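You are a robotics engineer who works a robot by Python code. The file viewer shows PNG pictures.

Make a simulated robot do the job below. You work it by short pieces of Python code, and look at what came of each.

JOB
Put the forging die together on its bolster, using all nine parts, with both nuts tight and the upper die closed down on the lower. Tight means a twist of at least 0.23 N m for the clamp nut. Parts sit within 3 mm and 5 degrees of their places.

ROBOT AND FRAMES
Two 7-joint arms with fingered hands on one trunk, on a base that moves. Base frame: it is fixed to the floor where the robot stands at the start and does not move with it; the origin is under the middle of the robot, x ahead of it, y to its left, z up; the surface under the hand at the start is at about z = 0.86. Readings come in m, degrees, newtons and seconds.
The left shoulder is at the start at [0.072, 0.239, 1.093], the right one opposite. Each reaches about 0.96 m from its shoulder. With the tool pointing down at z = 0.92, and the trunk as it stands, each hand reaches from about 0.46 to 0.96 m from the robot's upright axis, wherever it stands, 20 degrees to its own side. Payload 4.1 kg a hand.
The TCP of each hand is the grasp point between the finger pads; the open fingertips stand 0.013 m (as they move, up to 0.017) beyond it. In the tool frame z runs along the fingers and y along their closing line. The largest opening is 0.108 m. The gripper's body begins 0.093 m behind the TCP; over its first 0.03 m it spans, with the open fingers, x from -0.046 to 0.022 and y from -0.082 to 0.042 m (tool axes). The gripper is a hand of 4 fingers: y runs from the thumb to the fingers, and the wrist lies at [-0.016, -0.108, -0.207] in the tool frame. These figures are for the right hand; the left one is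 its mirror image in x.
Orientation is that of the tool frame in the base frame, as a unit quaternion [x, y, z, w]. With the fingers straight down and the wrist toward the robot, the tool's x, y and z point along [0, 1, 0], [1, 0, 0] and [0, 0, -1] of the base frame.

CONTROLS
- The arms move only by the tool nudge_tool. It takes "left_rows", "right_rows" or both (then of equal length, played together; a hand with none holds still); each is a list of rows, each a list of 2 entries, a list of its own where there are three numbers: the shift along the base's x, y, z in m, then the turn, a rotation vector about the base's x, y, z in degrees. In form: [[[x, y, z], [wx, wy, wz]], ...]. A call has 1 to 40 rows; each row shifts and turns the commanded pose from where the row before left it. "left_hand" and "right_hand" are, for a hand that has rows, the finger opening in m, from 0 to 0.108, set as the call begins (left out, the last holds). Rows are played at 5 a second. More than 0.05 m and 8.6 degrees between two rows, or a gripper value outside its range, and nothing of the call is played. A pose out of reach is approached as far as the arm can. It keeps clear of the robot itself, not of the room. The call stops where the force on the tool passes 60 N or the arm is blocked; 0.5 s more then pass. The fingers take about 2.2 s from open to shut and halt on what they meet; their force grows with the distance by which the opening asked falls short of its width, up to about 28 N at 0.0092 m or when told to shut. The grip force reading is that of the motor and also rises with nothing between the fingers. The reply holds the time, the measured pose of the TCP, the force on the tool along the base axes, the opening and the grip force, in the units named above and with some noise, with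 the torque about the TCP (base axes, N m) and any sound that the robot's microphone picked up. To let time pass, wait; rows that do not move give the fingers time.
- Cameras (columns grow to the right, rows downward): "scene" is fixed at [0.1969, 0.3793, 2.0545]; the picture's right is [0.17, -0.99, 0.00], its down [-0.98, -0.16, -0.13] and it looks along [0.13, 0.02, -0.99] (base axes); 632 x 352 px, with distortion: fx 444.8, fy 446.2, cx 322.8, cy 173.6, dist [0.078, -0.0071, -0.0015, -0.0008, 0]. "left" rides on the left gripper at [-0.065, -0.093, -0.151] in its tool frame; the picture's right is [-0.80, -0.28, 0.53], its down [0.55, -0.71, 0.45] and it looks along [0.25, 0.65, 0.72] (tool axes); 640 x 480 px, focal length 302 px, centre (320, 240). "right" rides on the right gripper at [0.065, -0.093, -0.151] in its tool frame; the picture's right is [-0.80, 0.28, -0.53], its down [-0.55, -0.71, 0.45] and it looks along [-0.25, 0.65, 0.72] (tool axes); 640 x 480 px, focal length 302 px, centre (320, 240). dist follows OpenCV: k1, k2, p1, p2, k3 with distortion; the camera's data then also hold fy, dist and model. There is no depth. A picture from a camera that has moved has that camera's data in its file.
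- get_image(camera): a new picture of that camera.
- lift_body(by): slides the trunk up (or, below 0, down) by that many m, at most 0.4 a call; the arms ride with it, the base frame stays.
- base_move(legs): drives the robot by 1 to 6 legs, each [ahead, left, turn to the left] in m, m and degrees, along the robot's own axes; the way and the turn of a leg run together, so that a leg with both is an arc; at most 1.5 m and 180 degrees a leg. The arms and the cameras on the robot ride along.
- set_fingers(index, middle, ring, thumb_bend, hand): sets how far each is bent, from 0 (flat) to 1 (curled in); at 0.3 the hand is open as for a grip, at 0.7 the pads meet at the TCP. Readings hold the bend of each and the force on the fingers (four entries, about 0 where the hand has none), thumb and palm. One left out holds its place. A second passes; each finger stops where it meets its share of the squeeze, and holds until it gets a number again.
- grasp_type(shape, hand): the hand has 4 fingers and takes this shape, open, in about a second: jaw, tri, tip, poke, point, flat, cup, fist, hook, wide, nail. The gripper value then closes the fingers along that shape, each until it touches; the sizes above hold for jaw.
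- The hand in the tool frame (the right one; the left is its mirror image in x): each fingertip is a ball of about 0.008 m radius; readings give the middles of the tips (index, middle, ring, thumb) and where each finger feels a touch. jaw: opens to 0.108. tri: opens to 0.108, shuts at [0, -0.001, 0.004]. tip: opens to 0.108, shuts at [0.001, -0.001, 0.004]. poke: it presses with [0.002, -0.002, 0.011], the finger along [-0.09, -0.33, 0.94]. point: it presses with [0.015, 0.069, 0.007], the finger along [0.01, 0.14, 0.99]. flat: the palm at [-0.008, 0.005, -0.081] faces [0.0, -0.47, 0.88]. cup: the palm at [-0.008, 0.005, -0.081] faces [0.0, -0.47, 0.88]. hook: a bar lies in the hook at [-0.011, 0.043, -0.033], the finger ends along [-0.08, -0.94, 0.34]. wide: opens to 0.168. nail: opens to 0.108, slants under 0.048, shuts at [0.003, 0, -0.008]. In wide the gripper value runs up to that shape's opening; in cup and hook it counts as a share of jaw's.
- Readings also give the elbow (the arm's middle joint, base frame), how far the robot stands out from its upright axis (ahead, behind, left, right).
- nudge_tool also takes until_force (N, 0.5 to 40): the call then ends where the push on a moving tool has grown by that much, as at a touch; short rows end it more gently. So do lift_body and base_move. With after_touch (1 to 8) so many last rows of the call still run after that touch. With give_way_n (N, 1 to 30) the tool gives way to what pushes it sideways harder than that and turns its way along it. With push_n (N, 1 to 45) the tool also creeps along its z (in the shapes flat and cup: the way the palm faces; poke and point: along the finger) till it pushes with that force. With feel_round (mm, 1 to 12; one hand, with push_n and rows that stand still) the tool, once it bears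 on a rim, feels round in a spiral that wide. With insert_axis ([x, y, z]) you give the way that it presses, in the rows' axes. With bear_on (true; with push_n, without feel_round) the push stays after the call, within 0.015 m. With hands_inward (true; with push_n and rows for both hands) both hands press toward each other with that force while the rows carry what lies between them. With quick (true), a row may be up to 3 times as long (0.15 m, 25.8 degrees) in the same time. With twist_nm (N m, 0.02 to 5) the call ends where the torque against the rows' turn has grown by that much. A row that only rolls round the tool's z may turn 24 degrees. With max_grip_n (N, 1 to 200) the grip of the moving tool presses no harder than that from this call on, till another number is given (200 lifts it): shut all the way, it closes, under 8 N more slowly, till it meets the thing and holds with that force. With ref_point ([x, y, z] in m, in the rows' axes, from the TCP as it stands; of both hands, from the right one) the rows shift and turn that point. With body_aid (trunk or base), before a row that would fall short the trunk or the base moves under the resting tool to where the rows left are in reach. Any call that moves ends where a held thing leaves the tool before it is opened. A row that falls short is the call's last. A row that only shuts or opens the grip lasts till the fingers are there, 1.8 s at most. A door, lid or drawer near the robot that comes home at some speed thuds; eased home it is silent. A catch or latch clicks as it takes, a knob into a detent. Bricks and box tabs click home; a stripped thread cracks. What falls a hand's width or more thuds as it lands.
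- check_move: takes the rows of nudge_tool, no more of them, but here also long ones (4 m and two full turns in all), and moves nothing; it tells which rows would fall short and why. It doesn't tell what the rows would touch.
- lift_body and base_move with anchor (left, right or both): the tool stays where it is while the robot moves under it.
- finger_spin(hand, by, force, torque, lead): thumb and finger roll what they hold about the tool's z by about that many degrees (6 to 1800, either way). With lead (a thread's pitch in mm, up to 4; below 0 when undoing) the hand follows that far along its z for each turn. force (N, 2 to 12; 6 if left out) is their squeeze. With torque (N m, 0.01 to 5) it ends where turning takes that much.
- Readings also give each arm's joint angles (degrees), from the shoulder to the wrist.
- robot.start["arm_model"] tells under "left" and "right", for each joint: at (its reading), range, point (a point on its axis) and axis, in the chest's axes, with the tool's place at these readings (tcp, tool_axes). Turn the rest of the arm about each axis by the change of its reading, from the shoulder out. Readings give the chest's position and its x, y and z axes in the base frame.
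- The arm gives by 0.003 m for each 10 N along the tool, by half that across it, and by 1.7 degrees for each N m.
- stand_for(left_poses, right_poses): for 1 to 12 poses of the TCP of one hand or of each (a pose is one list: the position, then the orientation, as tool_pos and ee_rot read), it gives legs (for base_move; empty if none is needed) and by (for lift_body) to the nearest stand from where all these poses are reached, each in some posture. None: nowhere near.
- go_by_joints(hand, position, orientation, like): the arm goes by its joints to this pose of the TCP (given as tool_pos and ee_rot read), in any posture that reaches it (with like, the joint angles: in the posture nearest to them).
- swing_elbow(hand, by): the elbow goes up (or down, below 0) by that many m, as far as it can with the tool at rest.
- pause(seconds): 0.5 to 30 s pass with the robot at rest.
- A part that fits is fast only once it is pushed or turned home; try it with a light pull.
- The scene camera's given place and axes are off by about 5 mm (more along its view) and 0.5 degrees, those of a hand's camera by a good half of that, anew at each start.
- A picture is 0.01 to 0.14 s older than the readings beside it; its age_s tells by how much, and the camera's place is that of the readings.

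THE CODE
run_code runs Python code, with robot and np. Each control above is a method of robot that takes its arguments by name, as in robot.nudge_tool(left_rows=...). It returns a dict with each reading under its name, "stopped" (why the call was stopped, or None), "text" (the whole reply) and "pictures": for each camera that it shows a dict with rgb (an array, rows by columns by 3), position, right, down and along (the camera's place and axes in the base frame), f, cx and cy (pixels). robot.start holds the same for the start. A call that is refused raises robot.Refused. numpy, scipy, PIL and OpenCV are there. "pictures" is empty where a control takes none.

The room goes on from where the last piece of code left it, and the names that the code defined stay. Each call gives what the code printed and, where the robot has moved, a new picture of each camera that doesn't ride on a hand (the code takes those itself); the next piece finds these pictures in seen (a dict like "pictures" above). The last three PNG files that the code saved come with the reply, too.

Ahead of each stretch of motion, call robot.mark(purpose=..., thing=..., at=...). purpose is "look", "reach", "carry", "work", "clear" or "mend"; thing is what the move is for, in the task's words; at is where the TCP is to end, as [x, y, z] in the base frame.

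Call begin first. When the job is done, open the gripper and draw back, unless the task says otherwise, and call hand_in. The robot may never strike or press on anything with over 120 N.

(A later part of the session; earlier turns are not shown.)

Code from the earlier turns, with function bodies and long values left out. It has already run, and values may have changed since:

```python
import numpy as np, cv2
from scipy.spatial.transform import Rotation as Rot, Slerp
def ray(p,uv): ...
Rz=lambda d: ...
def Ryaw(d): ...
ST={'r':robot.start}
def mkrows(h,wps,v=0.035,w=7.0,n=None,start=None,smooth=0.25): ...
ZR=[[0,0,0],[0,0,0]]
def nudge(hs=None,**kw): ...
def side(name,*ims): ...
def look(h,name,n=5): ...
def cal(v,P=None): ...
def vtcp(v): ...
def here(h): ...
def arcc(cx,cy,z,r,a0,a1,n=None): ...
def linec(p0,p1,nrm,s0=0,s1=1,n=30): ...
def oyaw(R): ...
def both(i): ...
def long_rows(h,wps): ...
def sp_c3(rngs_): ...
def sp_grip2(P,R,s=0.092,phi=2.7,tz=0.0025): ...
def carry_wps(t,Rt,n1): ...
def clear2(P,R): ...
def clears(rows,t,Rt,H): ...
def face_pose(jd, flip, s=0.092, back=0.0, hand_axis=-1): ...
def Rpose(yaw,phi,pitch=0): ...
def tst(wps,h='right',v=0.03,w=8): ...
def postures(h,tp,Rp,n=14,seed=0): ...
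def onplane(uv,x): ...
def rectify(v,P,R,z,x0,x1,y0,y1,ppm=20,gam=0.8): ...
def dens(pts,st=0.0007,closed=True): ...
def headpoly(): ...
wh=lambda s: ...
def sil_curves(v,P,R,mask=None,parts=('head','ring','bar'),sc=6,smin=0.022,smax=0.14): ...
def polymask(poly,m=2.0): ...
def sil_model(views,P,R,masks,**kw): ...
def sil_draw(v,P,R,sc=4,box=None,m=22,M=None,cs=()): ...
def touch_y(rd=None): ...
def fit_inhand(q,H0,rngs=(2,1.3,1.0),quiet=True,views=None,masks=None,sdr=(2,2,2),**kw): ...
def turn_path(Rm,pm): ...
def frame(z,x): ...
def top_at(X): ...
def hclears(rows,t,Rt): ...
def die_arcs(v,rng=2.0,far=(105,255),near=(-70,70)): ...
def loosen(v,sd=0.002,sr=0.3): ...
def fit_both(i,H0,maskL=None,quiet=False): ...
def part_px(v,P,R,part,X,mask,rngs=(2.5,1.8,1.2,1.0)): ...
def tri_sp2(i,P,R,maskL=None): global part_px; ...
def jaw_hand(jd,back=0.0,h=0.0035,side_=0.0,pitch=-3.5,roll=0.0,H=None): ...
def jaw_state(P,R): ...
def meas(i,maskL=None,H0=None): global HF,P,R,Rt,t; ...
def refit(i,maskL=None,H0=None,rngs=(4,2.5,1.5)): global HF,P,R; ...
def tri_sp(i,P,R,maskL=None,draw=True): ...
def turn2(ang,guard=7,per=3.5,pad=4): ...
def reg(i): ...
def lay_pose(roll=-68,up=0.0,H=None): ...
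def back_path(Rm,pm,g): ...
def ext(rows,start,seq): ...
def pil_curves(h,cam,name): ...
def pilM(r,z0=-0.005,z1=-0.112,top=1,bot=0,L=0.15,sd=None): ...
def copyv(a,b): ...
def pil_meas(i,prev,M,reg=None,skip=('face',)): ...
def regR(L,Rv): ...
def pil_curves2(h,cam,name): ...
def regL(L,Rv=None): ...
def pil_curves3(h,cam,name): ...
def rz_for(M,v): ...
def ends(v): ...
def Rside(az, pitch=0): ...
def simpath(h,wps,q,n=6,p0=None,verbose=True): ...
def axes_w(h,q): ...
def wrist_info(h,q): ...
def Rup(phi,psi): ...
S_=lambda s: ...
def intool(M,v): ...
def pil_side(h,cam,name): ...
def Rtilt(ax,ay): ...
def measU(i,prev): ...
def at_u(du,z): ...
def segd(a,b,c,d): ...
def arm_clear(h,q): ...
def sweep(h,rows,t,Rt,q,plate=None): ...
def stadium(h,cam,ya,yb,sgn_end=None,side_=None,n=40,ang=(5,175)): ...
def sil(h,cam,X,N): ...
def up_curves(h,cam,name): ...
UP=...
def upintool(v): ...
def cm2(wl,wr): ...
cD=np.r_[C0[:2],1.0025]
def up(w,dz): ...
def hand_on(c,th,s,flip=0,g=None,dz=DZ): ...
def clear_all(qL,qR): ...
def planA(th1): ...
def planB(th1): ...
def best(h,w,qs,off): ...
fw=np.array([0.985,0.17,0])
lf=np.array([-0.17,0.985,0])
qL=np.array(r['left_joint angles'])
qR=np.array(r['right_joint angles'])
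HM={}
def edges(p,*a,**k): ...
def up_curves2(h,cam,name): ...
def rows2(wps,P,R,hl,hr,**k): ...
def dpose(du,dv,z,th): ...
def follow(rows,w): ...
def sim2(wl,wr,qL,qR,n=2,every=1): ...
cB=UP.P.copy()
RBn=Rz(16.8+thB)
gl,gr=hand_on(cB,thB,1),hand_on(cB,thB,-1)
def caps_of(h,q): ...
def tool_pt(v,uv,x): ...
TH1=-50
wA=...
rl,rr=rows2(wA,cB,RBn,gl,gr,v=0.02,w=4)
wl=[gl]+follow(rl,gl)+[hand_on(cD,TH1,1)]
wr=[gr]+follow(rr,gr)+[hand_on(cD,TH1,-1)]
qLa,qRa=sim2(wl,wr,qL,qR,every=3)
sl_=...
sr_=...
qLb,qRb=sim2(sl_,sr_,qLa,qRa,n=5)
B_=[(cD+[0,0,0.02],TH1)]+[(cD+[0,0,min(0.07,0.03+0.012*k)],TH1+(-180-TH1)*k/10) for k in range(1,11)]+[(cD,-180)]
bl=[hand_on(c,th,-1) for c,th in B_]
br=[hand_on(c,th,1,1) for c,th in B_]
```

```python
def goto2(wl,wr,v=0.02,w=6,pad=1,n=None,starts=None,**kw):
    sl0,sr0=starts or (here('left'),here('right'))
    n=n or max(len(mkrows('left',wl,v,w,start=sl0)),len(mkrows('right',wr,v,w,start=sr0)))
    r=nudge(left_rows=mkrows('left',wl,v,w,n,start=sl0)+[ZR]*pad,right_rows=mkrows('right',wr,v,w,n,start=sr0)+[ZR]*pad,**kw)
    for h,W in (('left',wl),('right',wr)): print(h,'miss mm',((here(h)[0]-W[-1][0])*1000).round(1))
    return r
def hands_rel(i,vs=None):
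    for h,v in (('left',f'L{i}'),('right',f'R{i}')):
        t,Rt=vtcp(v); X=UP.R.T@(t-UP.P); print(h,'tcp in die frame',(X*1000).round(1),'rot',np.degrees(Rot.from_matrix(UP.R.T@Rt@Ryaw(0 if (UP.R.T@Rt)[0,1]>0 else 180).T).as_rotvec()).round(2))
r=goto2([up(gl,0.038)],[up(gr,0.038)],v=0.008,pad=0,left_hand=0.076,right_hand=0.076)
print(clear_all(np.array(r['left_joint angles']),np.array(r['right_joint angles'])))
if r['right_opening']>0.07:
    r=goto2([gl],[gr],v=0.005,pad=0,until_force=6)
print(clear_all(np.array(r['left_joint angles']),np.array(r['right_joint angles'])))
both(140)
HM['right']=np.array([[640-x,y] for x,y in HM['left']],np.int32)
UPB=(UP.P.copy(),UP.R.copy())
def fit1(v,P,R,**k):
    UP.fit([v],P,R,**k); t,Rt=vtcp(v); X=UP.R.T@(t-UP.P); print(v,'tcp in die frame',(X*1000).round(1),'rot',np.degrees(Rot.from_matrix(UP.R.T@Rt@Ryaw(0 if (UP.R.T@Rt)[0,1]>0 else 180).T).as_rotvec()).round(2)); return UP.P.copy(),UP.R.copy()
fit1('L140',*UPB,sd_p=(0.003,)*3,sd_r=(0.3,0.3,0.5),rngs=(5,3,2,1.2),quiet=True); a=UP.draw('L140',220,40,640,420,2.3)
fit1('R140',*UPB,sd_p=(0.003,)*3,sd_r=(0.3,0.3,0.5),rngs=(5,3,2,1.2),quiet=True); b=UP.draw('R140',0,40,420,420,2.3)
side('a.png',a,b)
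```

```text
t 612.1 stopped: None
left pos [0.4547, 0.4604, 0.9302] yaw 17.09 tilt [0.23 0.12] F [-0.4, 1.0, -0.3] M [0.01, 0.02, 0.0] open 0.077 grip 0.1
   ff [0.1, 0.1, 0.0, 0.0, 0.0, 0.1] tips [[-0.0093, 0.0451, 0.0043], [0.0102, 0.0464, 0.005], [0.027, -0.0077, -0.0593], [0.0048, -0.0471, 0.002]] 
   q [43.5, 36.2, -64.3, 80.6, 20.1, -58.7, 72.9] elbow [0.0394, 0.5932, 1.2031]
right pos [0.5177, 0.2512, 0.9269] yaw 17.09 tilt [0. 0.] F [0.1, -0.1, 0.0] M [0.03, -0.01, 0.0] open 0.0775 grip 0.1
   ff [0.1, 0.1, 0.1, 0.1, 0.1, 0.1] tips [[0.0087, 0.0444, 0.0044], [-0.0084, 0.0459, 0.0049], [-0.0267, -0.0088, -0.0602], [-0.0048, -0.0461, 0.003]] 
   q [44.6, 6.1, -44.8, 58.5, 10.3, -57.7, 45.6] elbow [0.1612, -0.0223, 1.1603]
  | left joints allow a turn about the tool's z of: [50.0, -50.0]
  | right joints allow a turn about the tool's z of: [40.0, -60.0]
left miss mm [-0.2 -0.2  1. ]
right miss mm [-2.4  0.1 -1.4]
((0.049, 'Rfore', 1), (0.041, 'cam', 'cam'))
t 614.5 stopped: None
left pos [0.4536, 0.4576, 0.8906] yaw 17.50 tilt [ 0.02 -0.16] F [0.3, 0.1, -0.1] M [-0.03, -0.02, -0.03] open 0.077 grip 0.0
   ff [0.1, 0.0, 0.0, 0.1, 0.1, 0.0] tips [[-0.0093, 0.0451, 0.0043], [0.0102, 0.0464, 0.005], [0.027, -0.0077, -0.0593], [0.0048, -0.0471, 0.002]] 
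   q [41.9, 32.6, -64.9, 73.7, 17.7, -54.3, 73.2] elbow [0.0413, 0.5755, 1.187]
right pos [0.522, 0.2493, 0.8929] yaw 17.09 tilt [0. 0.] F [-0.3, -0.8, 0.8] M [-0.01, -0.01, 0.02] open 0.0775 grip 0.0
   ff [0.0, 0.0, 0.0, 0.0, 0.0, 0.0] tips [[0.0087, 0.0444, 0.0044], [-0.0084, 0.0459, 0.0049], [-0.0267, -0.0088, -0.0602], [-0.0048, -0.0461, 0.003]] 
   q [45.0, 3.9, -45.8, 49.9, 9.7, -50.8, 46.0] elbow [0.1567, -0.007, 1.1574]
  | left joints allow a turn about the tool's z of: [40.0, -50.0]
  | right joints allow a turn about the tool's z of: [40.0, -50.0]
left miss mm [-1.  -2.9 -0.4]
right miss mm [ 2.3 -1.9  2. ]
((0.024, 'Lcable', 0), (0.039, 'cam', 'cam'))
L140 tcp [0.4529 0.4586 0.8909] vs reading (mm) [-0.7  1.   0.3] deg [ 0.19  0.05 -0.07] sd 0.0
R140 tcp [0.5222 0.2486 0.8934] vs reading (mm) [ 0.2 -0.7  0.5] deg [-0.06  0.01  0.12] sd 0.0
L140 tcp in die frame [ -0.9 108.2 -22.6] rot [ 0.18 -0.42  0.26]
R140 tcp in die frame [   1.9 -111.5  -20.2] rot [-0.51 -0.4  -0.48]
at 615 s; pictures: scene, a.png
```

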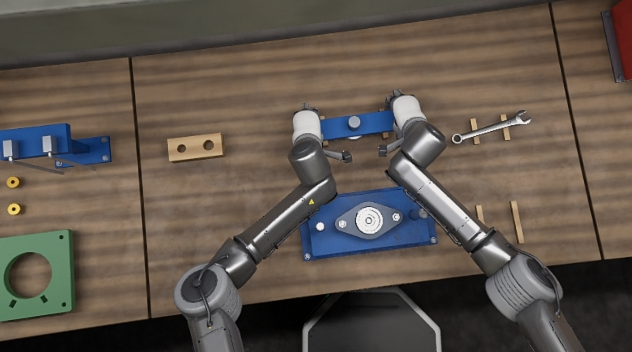

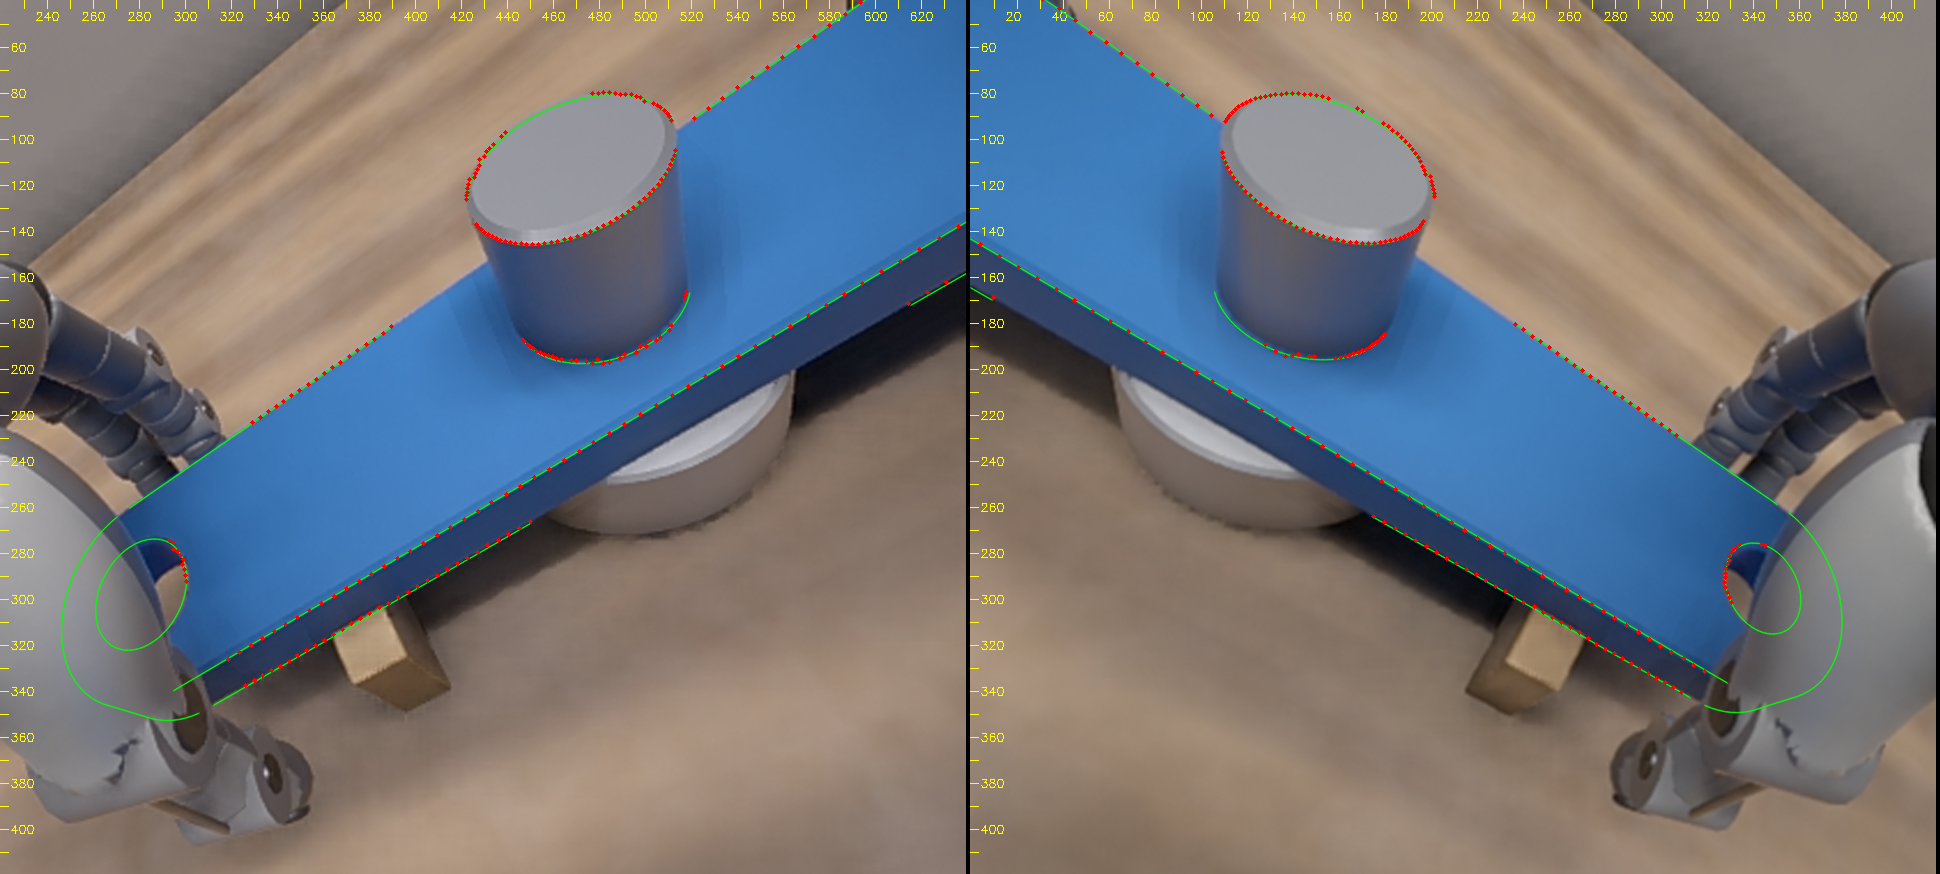

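```python
UP.P,UP.R=UPB
d=UP.R@np.array([-0.0022,0.001,-0.0015])
r=nudge(left_rows=[ZR]*7,right_rows=[[d.tolist(),[0,0,0]]]+[ZR]*6,left_hand=0.0,right_hand=0.0,max_grip_n=200)
both(141)
fit1('L141',*UPB,sd_p=(0.003,)*3,sd_r=(1,1,1),rngs=(5,3,2,1.2)); a=UP.draw('L141',220,40,640,420,2.3)
fit1('R141',*UPB,sd_p=(0.003,)*3,sd_r=(1,1,1),rngs=(5,3,2,1.2)); b=UP.draw('R141',0,40,420,420,2.3)
side('a.png',a,b)
```

```text
t 616.6 stopped: None
left pos [0.4543, 0.4586, 0.885] yaw 17.50 tilt [-0.46 -0.23] F [-2.1, -1.0, -2.5] M [-0.09, 0.14, -0.03] open 0.0368 grip 28.0
   ff [13.9, 9.9, 0.1, 0.0, 24.3, 0.0] tips [[-0.0084, 0.0248, 0.0033], [0.0097, 0.0178, 0.0017], [0.0271, -0.008, -0.0639], [0.0021, -0.025, 0.0022]] 
   q [41.9, 32.5, -65.0, 73.3, 18.1, -54.1, 73.0] elbow [0.0417, 0.5756, 1.1882]
right pos [0.519, 0.25, 0.8862] yaw 17.25 tilt [-0.46 -0.23] F [-1.9, -0.9, -4.3] M [-0.02, 0.13, -0.02] open 0.038 grip 28.0
   ff [10.1, 9.5, 0.0, 0.0, 19.1, 0.0] tips [[0.0087, 0.0261, 0.0035], [-0.0099, 0.0193, 0.0035], [-0.0264, -0.0074, -0.0624], [-0.0018, -0.0252, 0.0018]] 
   q [44.5, 3.8, -45.9, 50.1, 9.4, -50.9, 46.3] elbow [0.1553, -0.0071, 1.1555]
  | left_touch: [[-0.01, 0.0289, -0.01], [0.0098, 0.0282, -0.0096], -, [0.0004, -0.0249, -0.0095]]
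  | right_touch: [[0.0101, 0.0285, -0.0089], [-0.0093, 0.0282, -0.0078], -, [-0.0023, -0.0251, -0.0083]]
  | left joints allow a turn about the tool's z of: [40.0, -50.0]
  | right joints allow a turn about the tool's z of: [40.0, -50.0]
L141 tcp [0.4531 0.4592 0.886 ] vs reading (mm) [-1.2  0.6  1. ] deg [ 0.01  0.   -0.03] sd 0.0
R141 tcp [0.5189 0.2498 0.887 ] vs reading (mm) [-0.1 -0.2  0.8] deg [ 0.13 -0.02 -0.02] sd 0.0
P [0.4876 0.3555 0.9135] tilt [0.26 0.83] yaw 16.49 sd mm [0.1  0.04 0.12] deg [0.08 0.05 0.08] [('hole', 7, 0.51), ('e1', 19, 0.07), ('f1', 16, 0.23), ('e-1', 29, 0.26), ('f-1', 1, 1.37), ('etop', 49, 0.57), ('kbase', 30, 0.66), ('kfar', 38, 0.65), ('ktop', 42, 0.15)]
L141 tcp in die frame [ -2.8 109.1 -26.8] rot [0.64 0.02 0.99]
P [0.487  0.3553 0.9136] tilt [ 0.71 -0.41] yaw 17.68 sd mm [0.09 0.06 0.12] deg [0.08 0.07 0.08] [('hole', 16, 0.17), ('e1', 21, 0.09), ('f1', 15, 0.23), ('e-1', 29, 0.31), ('f-1', 1, 1.15), ('etop', 51, 0.58), ('kbase', 25, 0.64), ('kfar', 34, 0.59), ('ktop', 42, 0.11)]
R141 tcp in die frame [  -1.3 -110.5  -26. ] rot [-0.57 -0.1  -0.46]
at 617 s; pictures: scene, a.png
```

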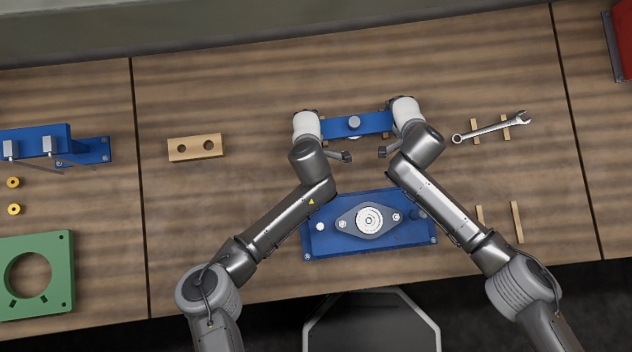

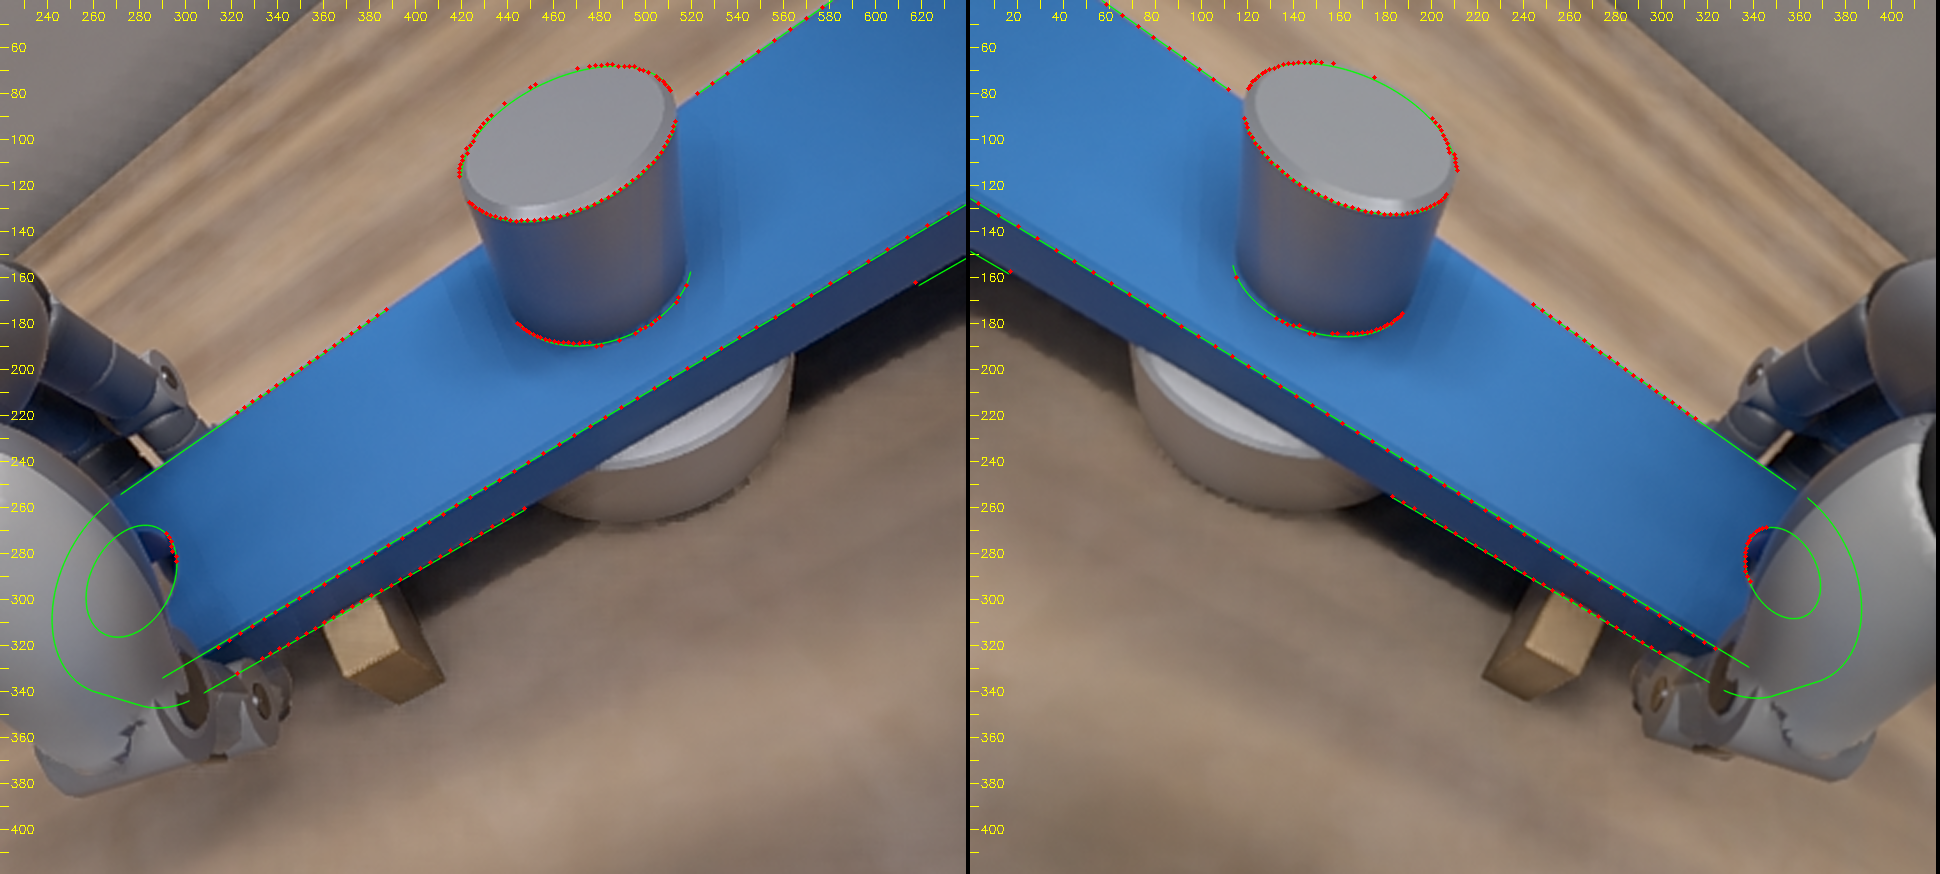

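```python
robot.mark(purpose='carry',thing='upper die',at=hand_on(cD,TH1,1)[0].round(3).tolist())
rows=[[[0,0,z],[0,0,0]] for z in (0.002,0.004,0.005,0.006,0.007,0.007,0.006,0.004)]+[ZR]*2
r=nudge(left_rows=rows,right_rows=rows)
both(142); look('scene','S142',6)
HM['left']=np.array([[0,150],[250,145],[322,222],[315,236],[285,255],[308,315],[348,322],[350,365],[300,385],[0,480]],np.int32); HM['right']=np.array([[640-x,y] for x,y in HM['left']],np.int32)
t,Rt=vtcp('L142'); t0,R0=vtcp('L141'); P0=UPB[0]+[0,0,(t-t0)[2]-0.001]
UP.fit(['L142','R142','S142'],P0,UPB[1],sd_p=(0.003,)*3,sd_r=(2,2,2),rngs=(8,5,3,2,1.2)); hands_rel(142)
side('a.png',UP.draw('L142',220,40,640,420,2.3),UP.draw('R142',0,40,420,420,2.3))
```

```text
t 619.8 stopped: None
left pos [0.4551, 0.4598, 0.9313] yaw 17.57 tilt [-0.23 -0.12] F [0.4, 2.7, -14.0] M [-0.04, 0.01, 0.09] open 0.0327 grip 27.7
   ff [16.6, 9.4, 0.1, 0.0, 27.0, 0.0] tips [[-0.0084, 0.0248, 0.0033], [0.0101, 0.0173, 0.0029], [0.0263, -0.0039, -0.0703], [0.0018, -0.0257, 0.0024]] 
   q [43.3, 36.2, -63.8, 81.4, 20.3, -59.8, 73.0] elbow [0.042, 0.5961, 1.2037]
right pos [0.5203, 0.2508, 0.9313] yaw 17.15 tilt [-0.3  -0.21] F [-0.1, -1.7, -14.2] M [-0.01, 0.05, 0.03] open 0.0319 grip 28.2
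   ff [15.9, 11.1, 0.1, 0.0, 27.9, 0.1] tips [[0.0087, 0.0261, 0.0035], [-0.0101, 0.0176, 0.0038], [-0.0268, -0.0043, -0.071], [-0.0018, -0.0252, 0.0018]] 
   q [44.2, 6.0, -43.8, 59.7, 9.8, -58.8, 45.0] elbow [0.158, -0.0243, 1.1568]
  | left_touch: [[-0.0097, 0.0295, -0.0103], [0.0106, 0.03, -0.0108], -, [0.001, -0.0246, -0.0081]]
  | right_touch: [[0.0099, 0.0301, -0.01], [-0.0091, 0.0301, -0.0093], -, [-0.0002, -0.0236, -0.0079]]
  | left joints allow a turn about the tool's z of: [50.0, -50.0]
  | right joints allow a turn about the tool's z of: [40.0, -60.0]
L142 tcp [0.4545 0.4596 0.931 ] vs reading (mm) [-0.6 -0.2 -0.3] deg [-0.02 -0.03 -0.  ] sd 0.0
R142 tcp [0.5205 0.2502 0.9324] vs reading (mm) [ 0.2 -0.6  1.1] deg [ 0.16 -0.09  0.11] sd 0.0
P [0.4893 0.3565 0.9583] tilt [-1.82 -0.37] yaw 17.09 sd mm [0.04 0.03 0.05] deg [0.05 0.06 0.03] [('hole', 7, 0.53), ('e1', 19, 0.25), ('f1', 16, 0.8), ('e-1', 25, 0.2), ('etop', 47, 0.5), ('kbase', 33, 0.6), ('kfar', 21, 0.68), ('ktop', 24, 0.71), ('hole', 16, 0.31), ('e1', 21, 0.72), ('f1', 1, 0.29), ('e-1', 28, 0.49), ('etop', 13, 0.61), ('kbase', 38, 0.25), ('kfar', 45, 0.65), ('ktop', 42, 0.54), ('ktop', 60, 0.29), ('e1', 40, 0.5), ('e-1', 22, 0.71)]
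left tcp in die frame [ -3.5 108.9 -26.7] rot [0.12 2.08 0.48]
right tcp in die frame [  -2.3 -110.3  -26.8] rot [0.2  2.05 0.17]
at 620 s; pictures: scene, a.png
```

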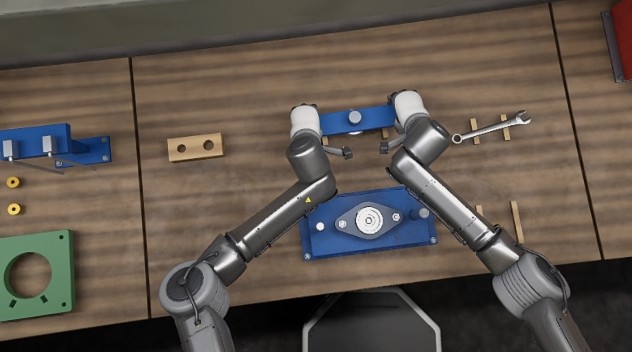

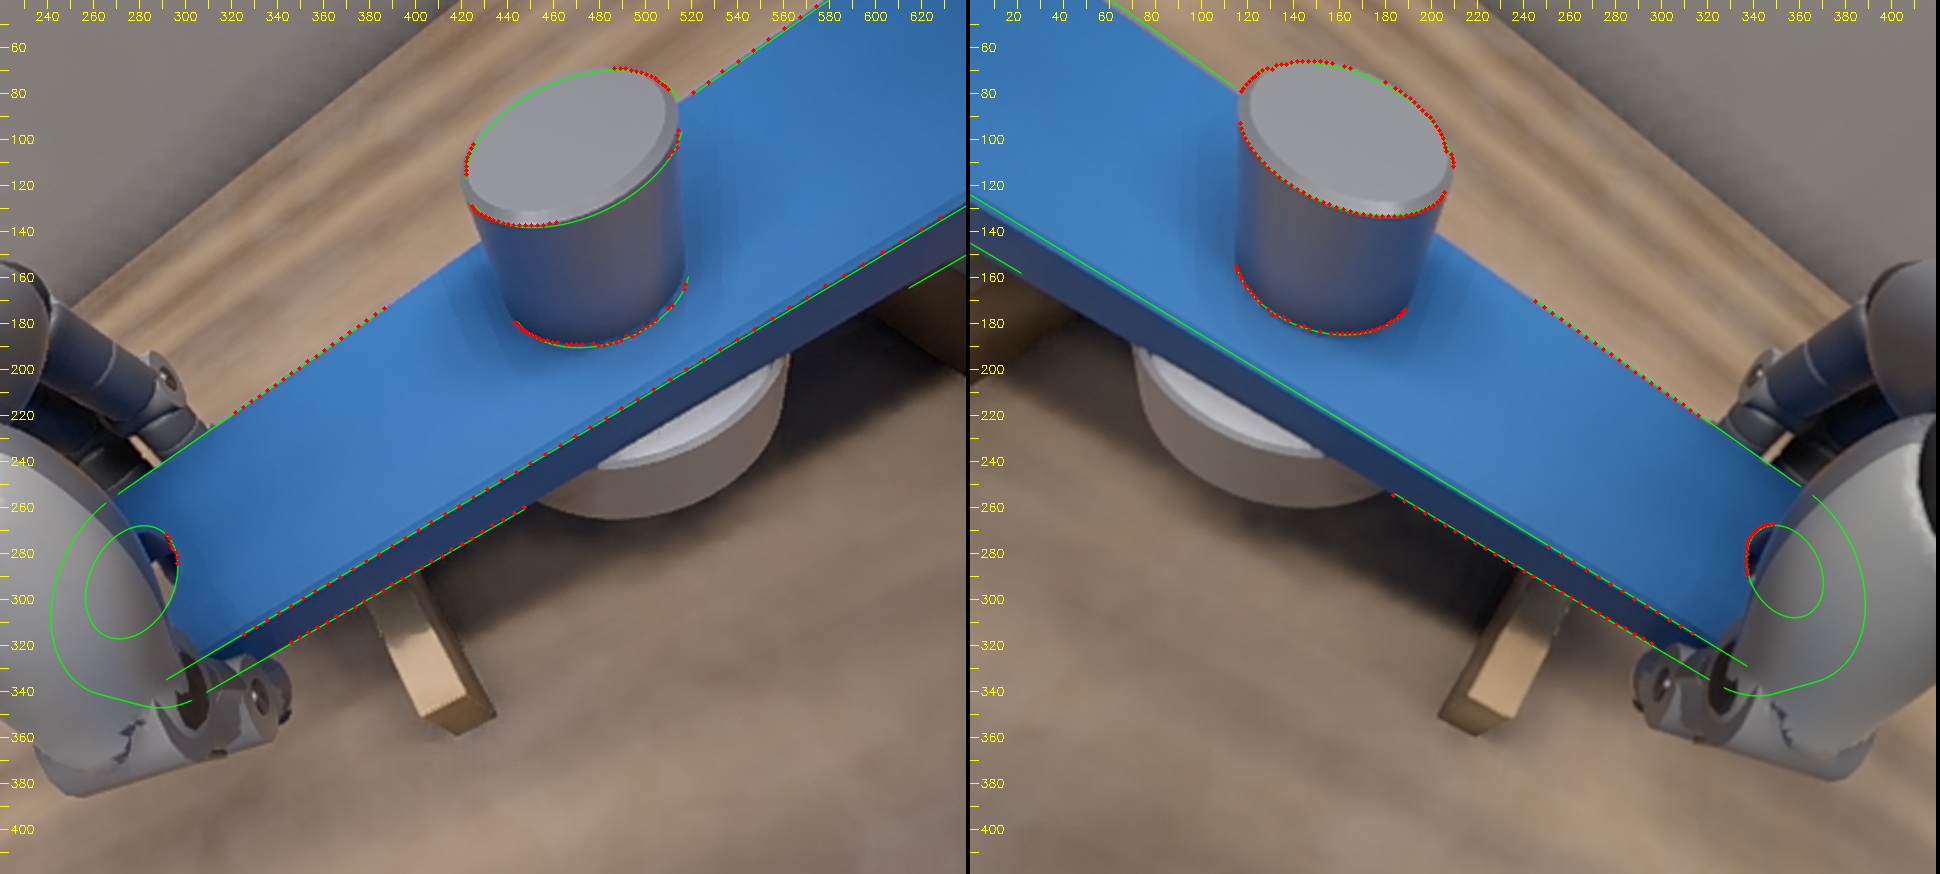

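```python
def up_curves2(h,cam,name):
    d=h['d']; c=h['c']; a=np.degrees(np.arctan2(cam[1],cam[0])); rk=h['rk']; o=[]; zk=h['hk']-h['ck']
    if name=='scene':
        o=[('ktop',arcc(0,0,h['hk'],rk-0.0008,0,360),0)]
        for s_ in (1,-1): o.append((f'e{s_}',sil(h,cam,*stadium(h,cam,-0.07,0.07,None,s_)),0))
        return o
    s=h[name]; r_=h['rb'] if s>0 else h['rs']
    o.append(('hole',arcc(0,s*d,0,r_+c,0,360),1))
    for s_ in (1,-1):
        o.append((f'e{s_}',sil(h,cam,*stadium(h,cam,0.036*s,0.118*s,None,s_,n=40)),0))
        o.append((f'f{s_}',sil(h,cam,*stadium(h,cam,-0.036*s,-0.1*s,None,s_,n=30)),0))
    near=np.sign(cam[0]); X,N=stadium(h,cam,-0.06*s,0.118*s,None,near,n=60); X[:,2]=-h['c2']; o.append(('etop',(X,N),-1))
    o.append(('end',sil(h,cam,*stadium(h,cam,0,0,s)),0))
    o.append(('kfar',arcc(0,0,h['hk'],rk-h['ck'],a+110,a+250),0))
    o.append(('ktop',arcc(0,0,zk,rk,a-70,a+70),-1))
    b=np.degrees(np.arccos(rk/np.hypot(cam[0],cam[1])))
    for k,sg in enumerate((1,-1)):
        n=np.array([np.cos(np.radians(a+sg*b)),np.sin(np.radians(a+sg*b)),0]); o.append((f'ks{k}',linec(n*rk+[0,0,0.004],n*rk+[0,0,0.031],n,0,1,25),0))
    o.append(('bbot',arcc(0,0,-h['hb'],h['rB'],a-45,a+45),0))
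    o.append(('btop',arcc(0,0,-h['T']-0.001,h['rB'],a-20,a+45),0) if False else ('kbase',arcc(0,0,0,rk,a-70,a+70),1))
    return o
UP.f=up_curves2; UP.shape.update(ck=0.0015,c2=0.0012,hb=0.044,rB=0.033,hk=0.036,rk=0.016)
UP.sd={'w':0.0005,'T':0.001,'rs':0.0003,'rb':0.0003,'rk':0.0005,'hk':0.001,'c':0.0003,'ck':0.0005,'c2':0.0005,'hb':0.003,'rB':0.002}
sh0=dict(UP.shape); HMs=dict(HM); S_all=[]
for v in ('L139','R139','L140','R140','L141','R141'):
    UP.shape=dict(sh0)
    if v[1:]!='141': HM['left']=np.array([[0,150],[250,145],[338,235],[330,258],[290,270],[318,335],[360,365],[358,400],[300,412],[0,480]],np.int32); HM['right']=np.array([[640-x,y] for x,y in HM['left']],np.int32)
    else: HM.update(HMs)
    UP.fit([v],*UPB,sd_p=(0.002,0.002,0.001),sd_r=(0.12,0.12,0.15),rngs=(4,3,2,1.2),fit_shape=True,skip=('kbase',)); S_all.append([UP.shape[k] for k in UP.sd])
HM.update(HMs); print((np.array(S_all)*1000).round(2),list(UP.sd))
side('a.png',UP.draw('R141',0,40,420,420,3.5))
```

```text
P [0.4872 0.3561 0.9119] tilt [-0.11  0.05] yaw 17.30 sd mm [0.13 0.04 0.27] deg [0.08 0.11 0.04] [('hole', 58, 0.4), ('e1', 40, 0.14), ('f1', 30, 0.12), ('e-1', 40, 0.15), ('f-1', 11, 0.07), ('etop', 58, 0.08), ('end', 21, 0.21), ('kfar', 40, 0.24), ('ktop', 42, 0.23), ('ks0', 19, 0.44), ('ks1', 10, 0.54), ('bbot', 44, 0.45)]
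{'d': 120.0, 'w': np.float64(26.9), 'c': np.float64(0.64), 'T': np.float64(17.47), 'rs': np.float64(10.47), 'rb': np.float64(12.35), 'rk': np.float64(15.85), 'hk': np.float64(36.72), 'kfar': 0, 'y0': 30.0, 'left': 1000, 'right': -1000, 'ck': np.float64(0.98), 'c2': np.float64(1.19), 'hb': np.float64(46.16), 'rB': np.float64(33.17)}
P [0.4878 0.3554 0.9114] tilt [-0.16 -0.13] yaw 17.35 sd mm [0.12 0.09 0.32] deg [0.09 0.1  0.04] [('hole', 50, 0.5), ('e1', 40, 0.12), ('f1', 30, 0.07), ('e-1', 40, 0.18), ('f-1', 13, 0.11), ('etop', 59, 0.1), ('end', 22, 0.33), ('kfar', 41, 0.31), ('ktop', 42, 0.28), ('ks0', 8, 0.65), ('ks1', 20, 0.35), ('bbot', 44, 0.26)]
{'d': 120.0, 'w': np.float64(26.89), 'c': np.float64(0.55), 'T': np.float64(17.34), 'rs': np.float64(10.03), 'rb': np.float64(12.8), 'rk': np.float64(15.81), 'hk': np.float64(36.65), 'kfar': 0, 'y0': 30.0, 'left': 1000, 'right': -1000, 'ck': np.float64(0.73), 'c2': np.float64(1.17), 'hb': np.float64(47.4), 'rB': np.float64(32.79)}
P [0.4863 0.3553 0.9131] tilt [-0.26  0.01] yaw 17.25 sd mm [0.3  0.05 0.36] deg [0.06 0.1  0.05] [('hole', 8, 0.39), ('e1', 20, 0.08), ('f1', 27, 0.31), ('e-1', 36, 0.15), ('f-1', 6, 0.11), ('etop', 50, 0.08), ('kfar', 39, 0.33), ('ktop', 42, 0.23), ('ks0', 25, 0.32), ('ks1', 25, 0.2), ('bbot', 49, 0.19)]
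{'d': 120.0, 'w': np.float64(26.68), 'c': np.float64(1.23), 'T': np.float64(18.11), 'rs': np.float64(10.47), 'rb': np.float64(12.75), 'rk': np.float64(15.72), 'hk': np.float64(36.77), 'kfar': 0, 'y0': 30.0, 'left': 1000, 'right': -1000, 'ck': np.float64(1.33), 'c2': np.float64(1.26), 'hb': np.float64(45.27), 'rB': np.float64(33.13)}
P [0.4872 0.3544 0.9133] tilt [-0.26 -0.14] yaw 17.34 sd mm [0.19 0.18 0.31] deg [0.08 0.09 0.05] [('hole', 20, 0.52), ('e1', 23, 0.07), ('f1', 22, 0.3), ('e-1', 39, 0.22), ('f-1', 4, 0.06), ('etop', 51, 0.09), ('kfar', 39, 0.33), ('ktop', 42, 0.31), ('ks0', 25, 0.29), ('ks1', 25, 0.43), ('bbot', 40, 0.27)]
{'d': 120.0, 'w': np.float64(26.78), 'c': np.float64(1.44), 'T': np.float64(18.61), 'rs': np.float64(10.46), 'rb': np.float64(12.8), 'rk': np.float64(15.75), 'hk': np.float64(36.73), 'kfar': 0, 'y0': 30.0, 'left': 1000, 'right': -1000, 'ck': np.float64(1.3), 'c2': np.float64(1.5), 'hb': np.float64(45.51), 'rB': np.float64(33.24)}
P [0.4883 0.356  0.9125] tilt [-0.23  0.03] yaw 17.08 sd mm [0.33 0.05 0.46] deg [0.04 0.09 0.01] [('hole', 7, 0.46), ('e1', 21, 0.07), ('f1', 25, 0.18), ('e-1', 28, 0.17), ('f-1', 6, 0.1), ('etop', 48, 0.09), ('kfar', 37, 0.36), ('ktop', 42, 0.23), ('ks0', 25, 0.36), ('ks1', 24, 0.27), ('bbot', 49, 0.2)]
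{'d': 120.0, 'w': np.float64(26.9), 'c': np.float64(1.55), 'T': np.float64(18.66), 'rs': np.float64(10.47), 'rb': np.float64(12.98), 'rk': np.float64(15.81), 'hk': np.float64(36.7), 'kfar': 0, 'y0': 30.0, 'left': 1000, 'right': -1000, 'ck': np.float64(1.45), 'c2': np.float64(1.43), 'hb': np.float64(46.18), 'rB': np.float64(33.1)}
P [0.4877 0.3552 0.9128] tilt [-0.24 -0.19] yaw 17.21 sd mm [0.22 0.2  0.35] deg [0.07 0.09 0.05] [('hole', 17, 0.23), ('e1', 24, 0.07), ('f1', 25, 0.26), ('e-1', 31, 0.22), ('f-1', 6, 0.07), ('etop', 49, 0.07), ('kfar', 38, 0.33), ('ktop', 42, 0.3), ('ks0', 25, 0.24), ('ks1', 24, 0.43), ('bbot', 41, 0.21)]
{'d': 120.0, 'w': np.float64(26.75), 'c': np.float64(1.59), 'T': np.float64(18.91), 'rs': np.float64(10.47), 'rb': np.float64(12.8), 'rk': np.float64(15.76), 'hk': np.float64(36.68), 'kfar': 0, 'y0': 30.0, 'left': 1000, 'right': -1000, 'ck': np.float64(1.4), 'c2': np.float64(1.66), 'hb': np.float64(45.24), 'rB': np.float64(33.41)}
[[26.9  17.47 10.47 12.35 15.85 36.72  0.64  0.98  1.19 46.16 33.17]
 [26.89 17.34 10.03 12.8  15.81 36.65  0.55  0.73  1.17 47.4  32.79]
 [26.68 18.11 10.47 12.75 15.72 36.77  1.23  1.33  1.26 45.27 33.13]
 [26.78 18.61 10.46 12.8  15.75 36.73  1.44  1.3   1.5  45.51 33.24]
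 [26.9  18.66 10.47 12.98 15.81 36.7   1.55  1.45  1.43 46.18 33.1 ]
 [26.75 18.91 10.47 12.8  15.76 36.68  1.59  1.4   1.66 45.24 33.41]] ['w', 'T', 'rs', 'rb', 'rk', 'hk', 'c', 'ck', 'c2', 'hb', 'rB']
at 620 s; pictures: a.png
```

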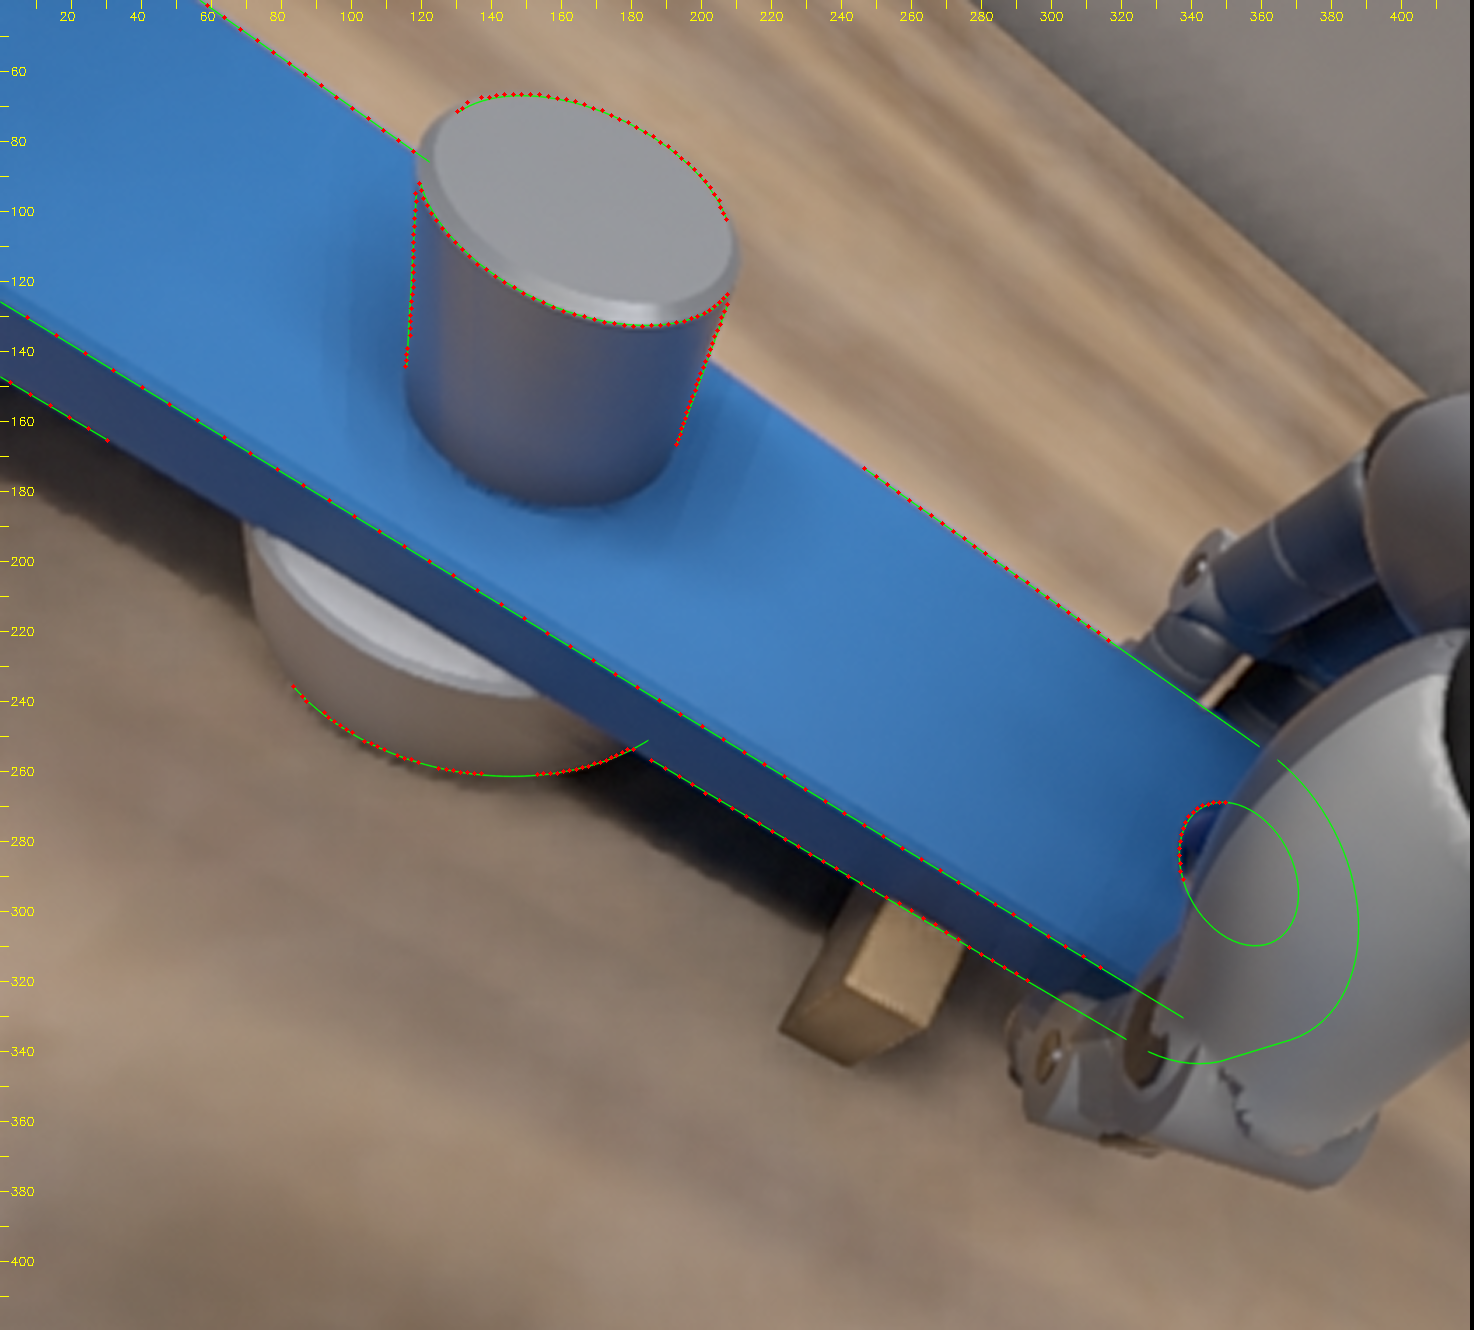

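```python
for k,x in zip(UP.sd,np.array(S_all)[2:].mean(0)): UP.shape[k]=float(x)
def fit_each(i,P,R,sd_r=(2,2,2),rngs=(6,4,2.5,1.5,1.2),skip=('kbase',)):
    o=[]; ims=[]
    for v,box in ((f'L{i}',(220,40,640,420)),(f'R{i}',(0,40,420,420))):
        o.append(fit1(v,P,R,sd_p=(0.003,)*3,sd_r=sd_r,rngs=rngs,skip=skip)); ims.append(UP.draw(v,*box,2.3,cs=('d3.far','st.L','st.R','bo.pL','bo.pR')))
    side('a.png',*ims); UP.P=(o[0][0]+o[1][0])/2; UP.R=Rot.from_matrix([o[0][1],o[1][1]]).mean().as_matrix(); print('mean',UP.P,'tilt',np.degrees(UP.R[:2,2]).round(2),'yaw %.2f'%oyaw(UP.R)); return o
fit_each(142,np.array([0.4893,0.3565,0.958]),Rtilt(-1.5,-0.4)@Rz(17.1))
hl,hr=vtcp('L142'),vtcp('R142')
wA=[dpose(0.22,0.025,1.0,-16),dpose(0.16,0.07,1.018,-40),dpose(0.075,0.068,1.02,TH1),dpose(0,0,1.016,TH1)]
rl,rr=rows2(wA,UP.P,UP.R,hl,hr,v=0.018,w=3.6); print(len(rl))
c=robot.check_move(left_rows=rl,right_rows=rr)['text']; print(c)
qL=np.array(ST['r']['left_joint angles']); qR=np.array(ST['r']['right_joint angles'])
sim2(follow(rl,hl),follow(rr,hr),qL,qR,every=3);
```

```text
P [0.4894 0.3572 0.9582] tilt [-1.99 -0.33] yaw 17.35 sd mm [0.05 0.02 0.07] deg [0.05 0.05 0.05] [('hole', 7, 0.59), ('e1', 21, 0.1), ('f1', 24, 0.16), ('e-1', 29, 0.16), ('f-1', 7, 0.12), ('etop', 48, 0.11), ('kfar', 39, 0.34), ('ktop', 42, 0.25), ('ks0', 25, 0.25), ('ks1', 23, 0.34), ('bbot', 54, 0.27)]
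L142 tcp in die frame [ -3.4 108.3 -26.4] rot [0.21 2.23 0.22]
P [0.4887 0.3558 0.9584] tilt [-1.85 -0.7 ] yaw 17.66 sd mm [0.05 0.04 0.07] deg [0.06 0.05 0.05] [('hole', 18, 0.33), ('e1', 24, 0.08), ('f1', 25, 0.24), ('e-1', 32, 0.22), ('f-1', 6, 0.1), ('etop', 49, 0.12), ('kfar', 39, 0.31), ('ktop', 42, 0.28), ('ks0', 25, 0.19), ('ks1', 25, 0.31), ('bbot', 53, 0.25)]
R142 tcp in die frame [  -2.6 -109.9  -26.4] rot [-0.1   2.18 -0.4 ]
mean [0.489  0.3565 0.9583] tilt [-1.92 -0.51] yaw 17.50
27
every row is in reach
left fingertips at the last pose, as now bent (base frame): [[0.322, 0.351, 0.985], [0.327, 0.371, 0.986], [0.32, 0.396, 1.061], [0.286, 0.388, 0.989]]
right fingertips at the last pose, as now bent (base frame): [[0.211, 0.185, 0.984], [0.194, 0.174, 0.985], [0.168, 0.17, 1.06], [0.162, 0.204, 0.988]]
L [ 44  36 -64  80  21 -59  72] 0 [0.05 0.59 1.2 ] R [ 45   6 -44  59  10 -59  45] 0 [ 0.17 -0.02  1.16] ((0.052, 'Rfore', 1), (0.039, 'cam', 'cam'))
L [ 45  39 -64  83  25 -56  67] 0 [0.05 0.61 1.22] R [ 42   5 -43  65   5 -66  51] 0 [ 0.15 -0.02  1.15] ((0.052, 'Rfore', 1), (0.039, 'cam', 'cam'))
L [ 47  44 -66  86  34 -52  55] 0 [0.04 0.63 1.25] R [ 39   2 -42  73  -2 -80  60] 0 [ 0.13 -0.01  1.13] ((0.065, 'Rfore', 1), (0.039, 'cam', 'cam'))
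L [ 49  49 -68  89  43 -45  43] 0 [0.04 0.66 1.27] R [ 35  -2 -43  78 -10 -91  70] 0 [0.1  0.01 1.11] ((0.087, 'Rfore', 1), (0.039, 'cam', 'cam'))
L [ 51  53 -71  91  52 -40  30] 0 [0.03 0.67 1.29] R [  32   -8  -45   81  -18 -101   79] 0 [0.07 0.04 1.1 ] ((0.094, 'Rfork', 0), (0.039, 'cam', 'cam'))
L [ 51  56 -72  97  56 -38  24] 0 [0.02 0.68 1.3 ] R [  27  -11  -48   85  -24 -109   85] 0 [0.03 0.05 1.09] ((0.07, 'Rthumb', 0), (0.039, 'cam', 'cam'))
L [ 49  58 -73 104  53 -39  23] 0 [0.01 0.69 1.3 ] R [  19  -13  -51   91  -31 -115   88] 0 [-0.01  0.05  1.07] ((0.045, 'Rfing', 1), (0.039, 'cam', 'cam'))
L [ 45  57 -72 111  44 -43  31] 0 [-0.    0.69  1.28] R [  11  -11  -51  100  -37 -115   82] 0 [-0.05  0.02  1.06] ((0.018, 'Rfing', 1), (0.039, 'cam', 'cam'))
L [ 43  54 -71 115  38 -47  36] 0 [-0.    0.68  1.27] R [   6   -8  -52  106  -40 -115   80] 0 [-0.08 -0.    1.05] ((0.022, 'Rfing', 1), (0.039, 'cam', 'cam'))
L [ 43  54 -71 115  37 -48  37] 0 [-0.    0.68  1.26] R [   5   -8  -52  107  -40 -115   79] 0 [-0.08 -0.01  1.05] ((0.026, 'Rfing', 1), (0.039, 'cam', 'cam'))
at 620 s; pictures: scene, a.png
```

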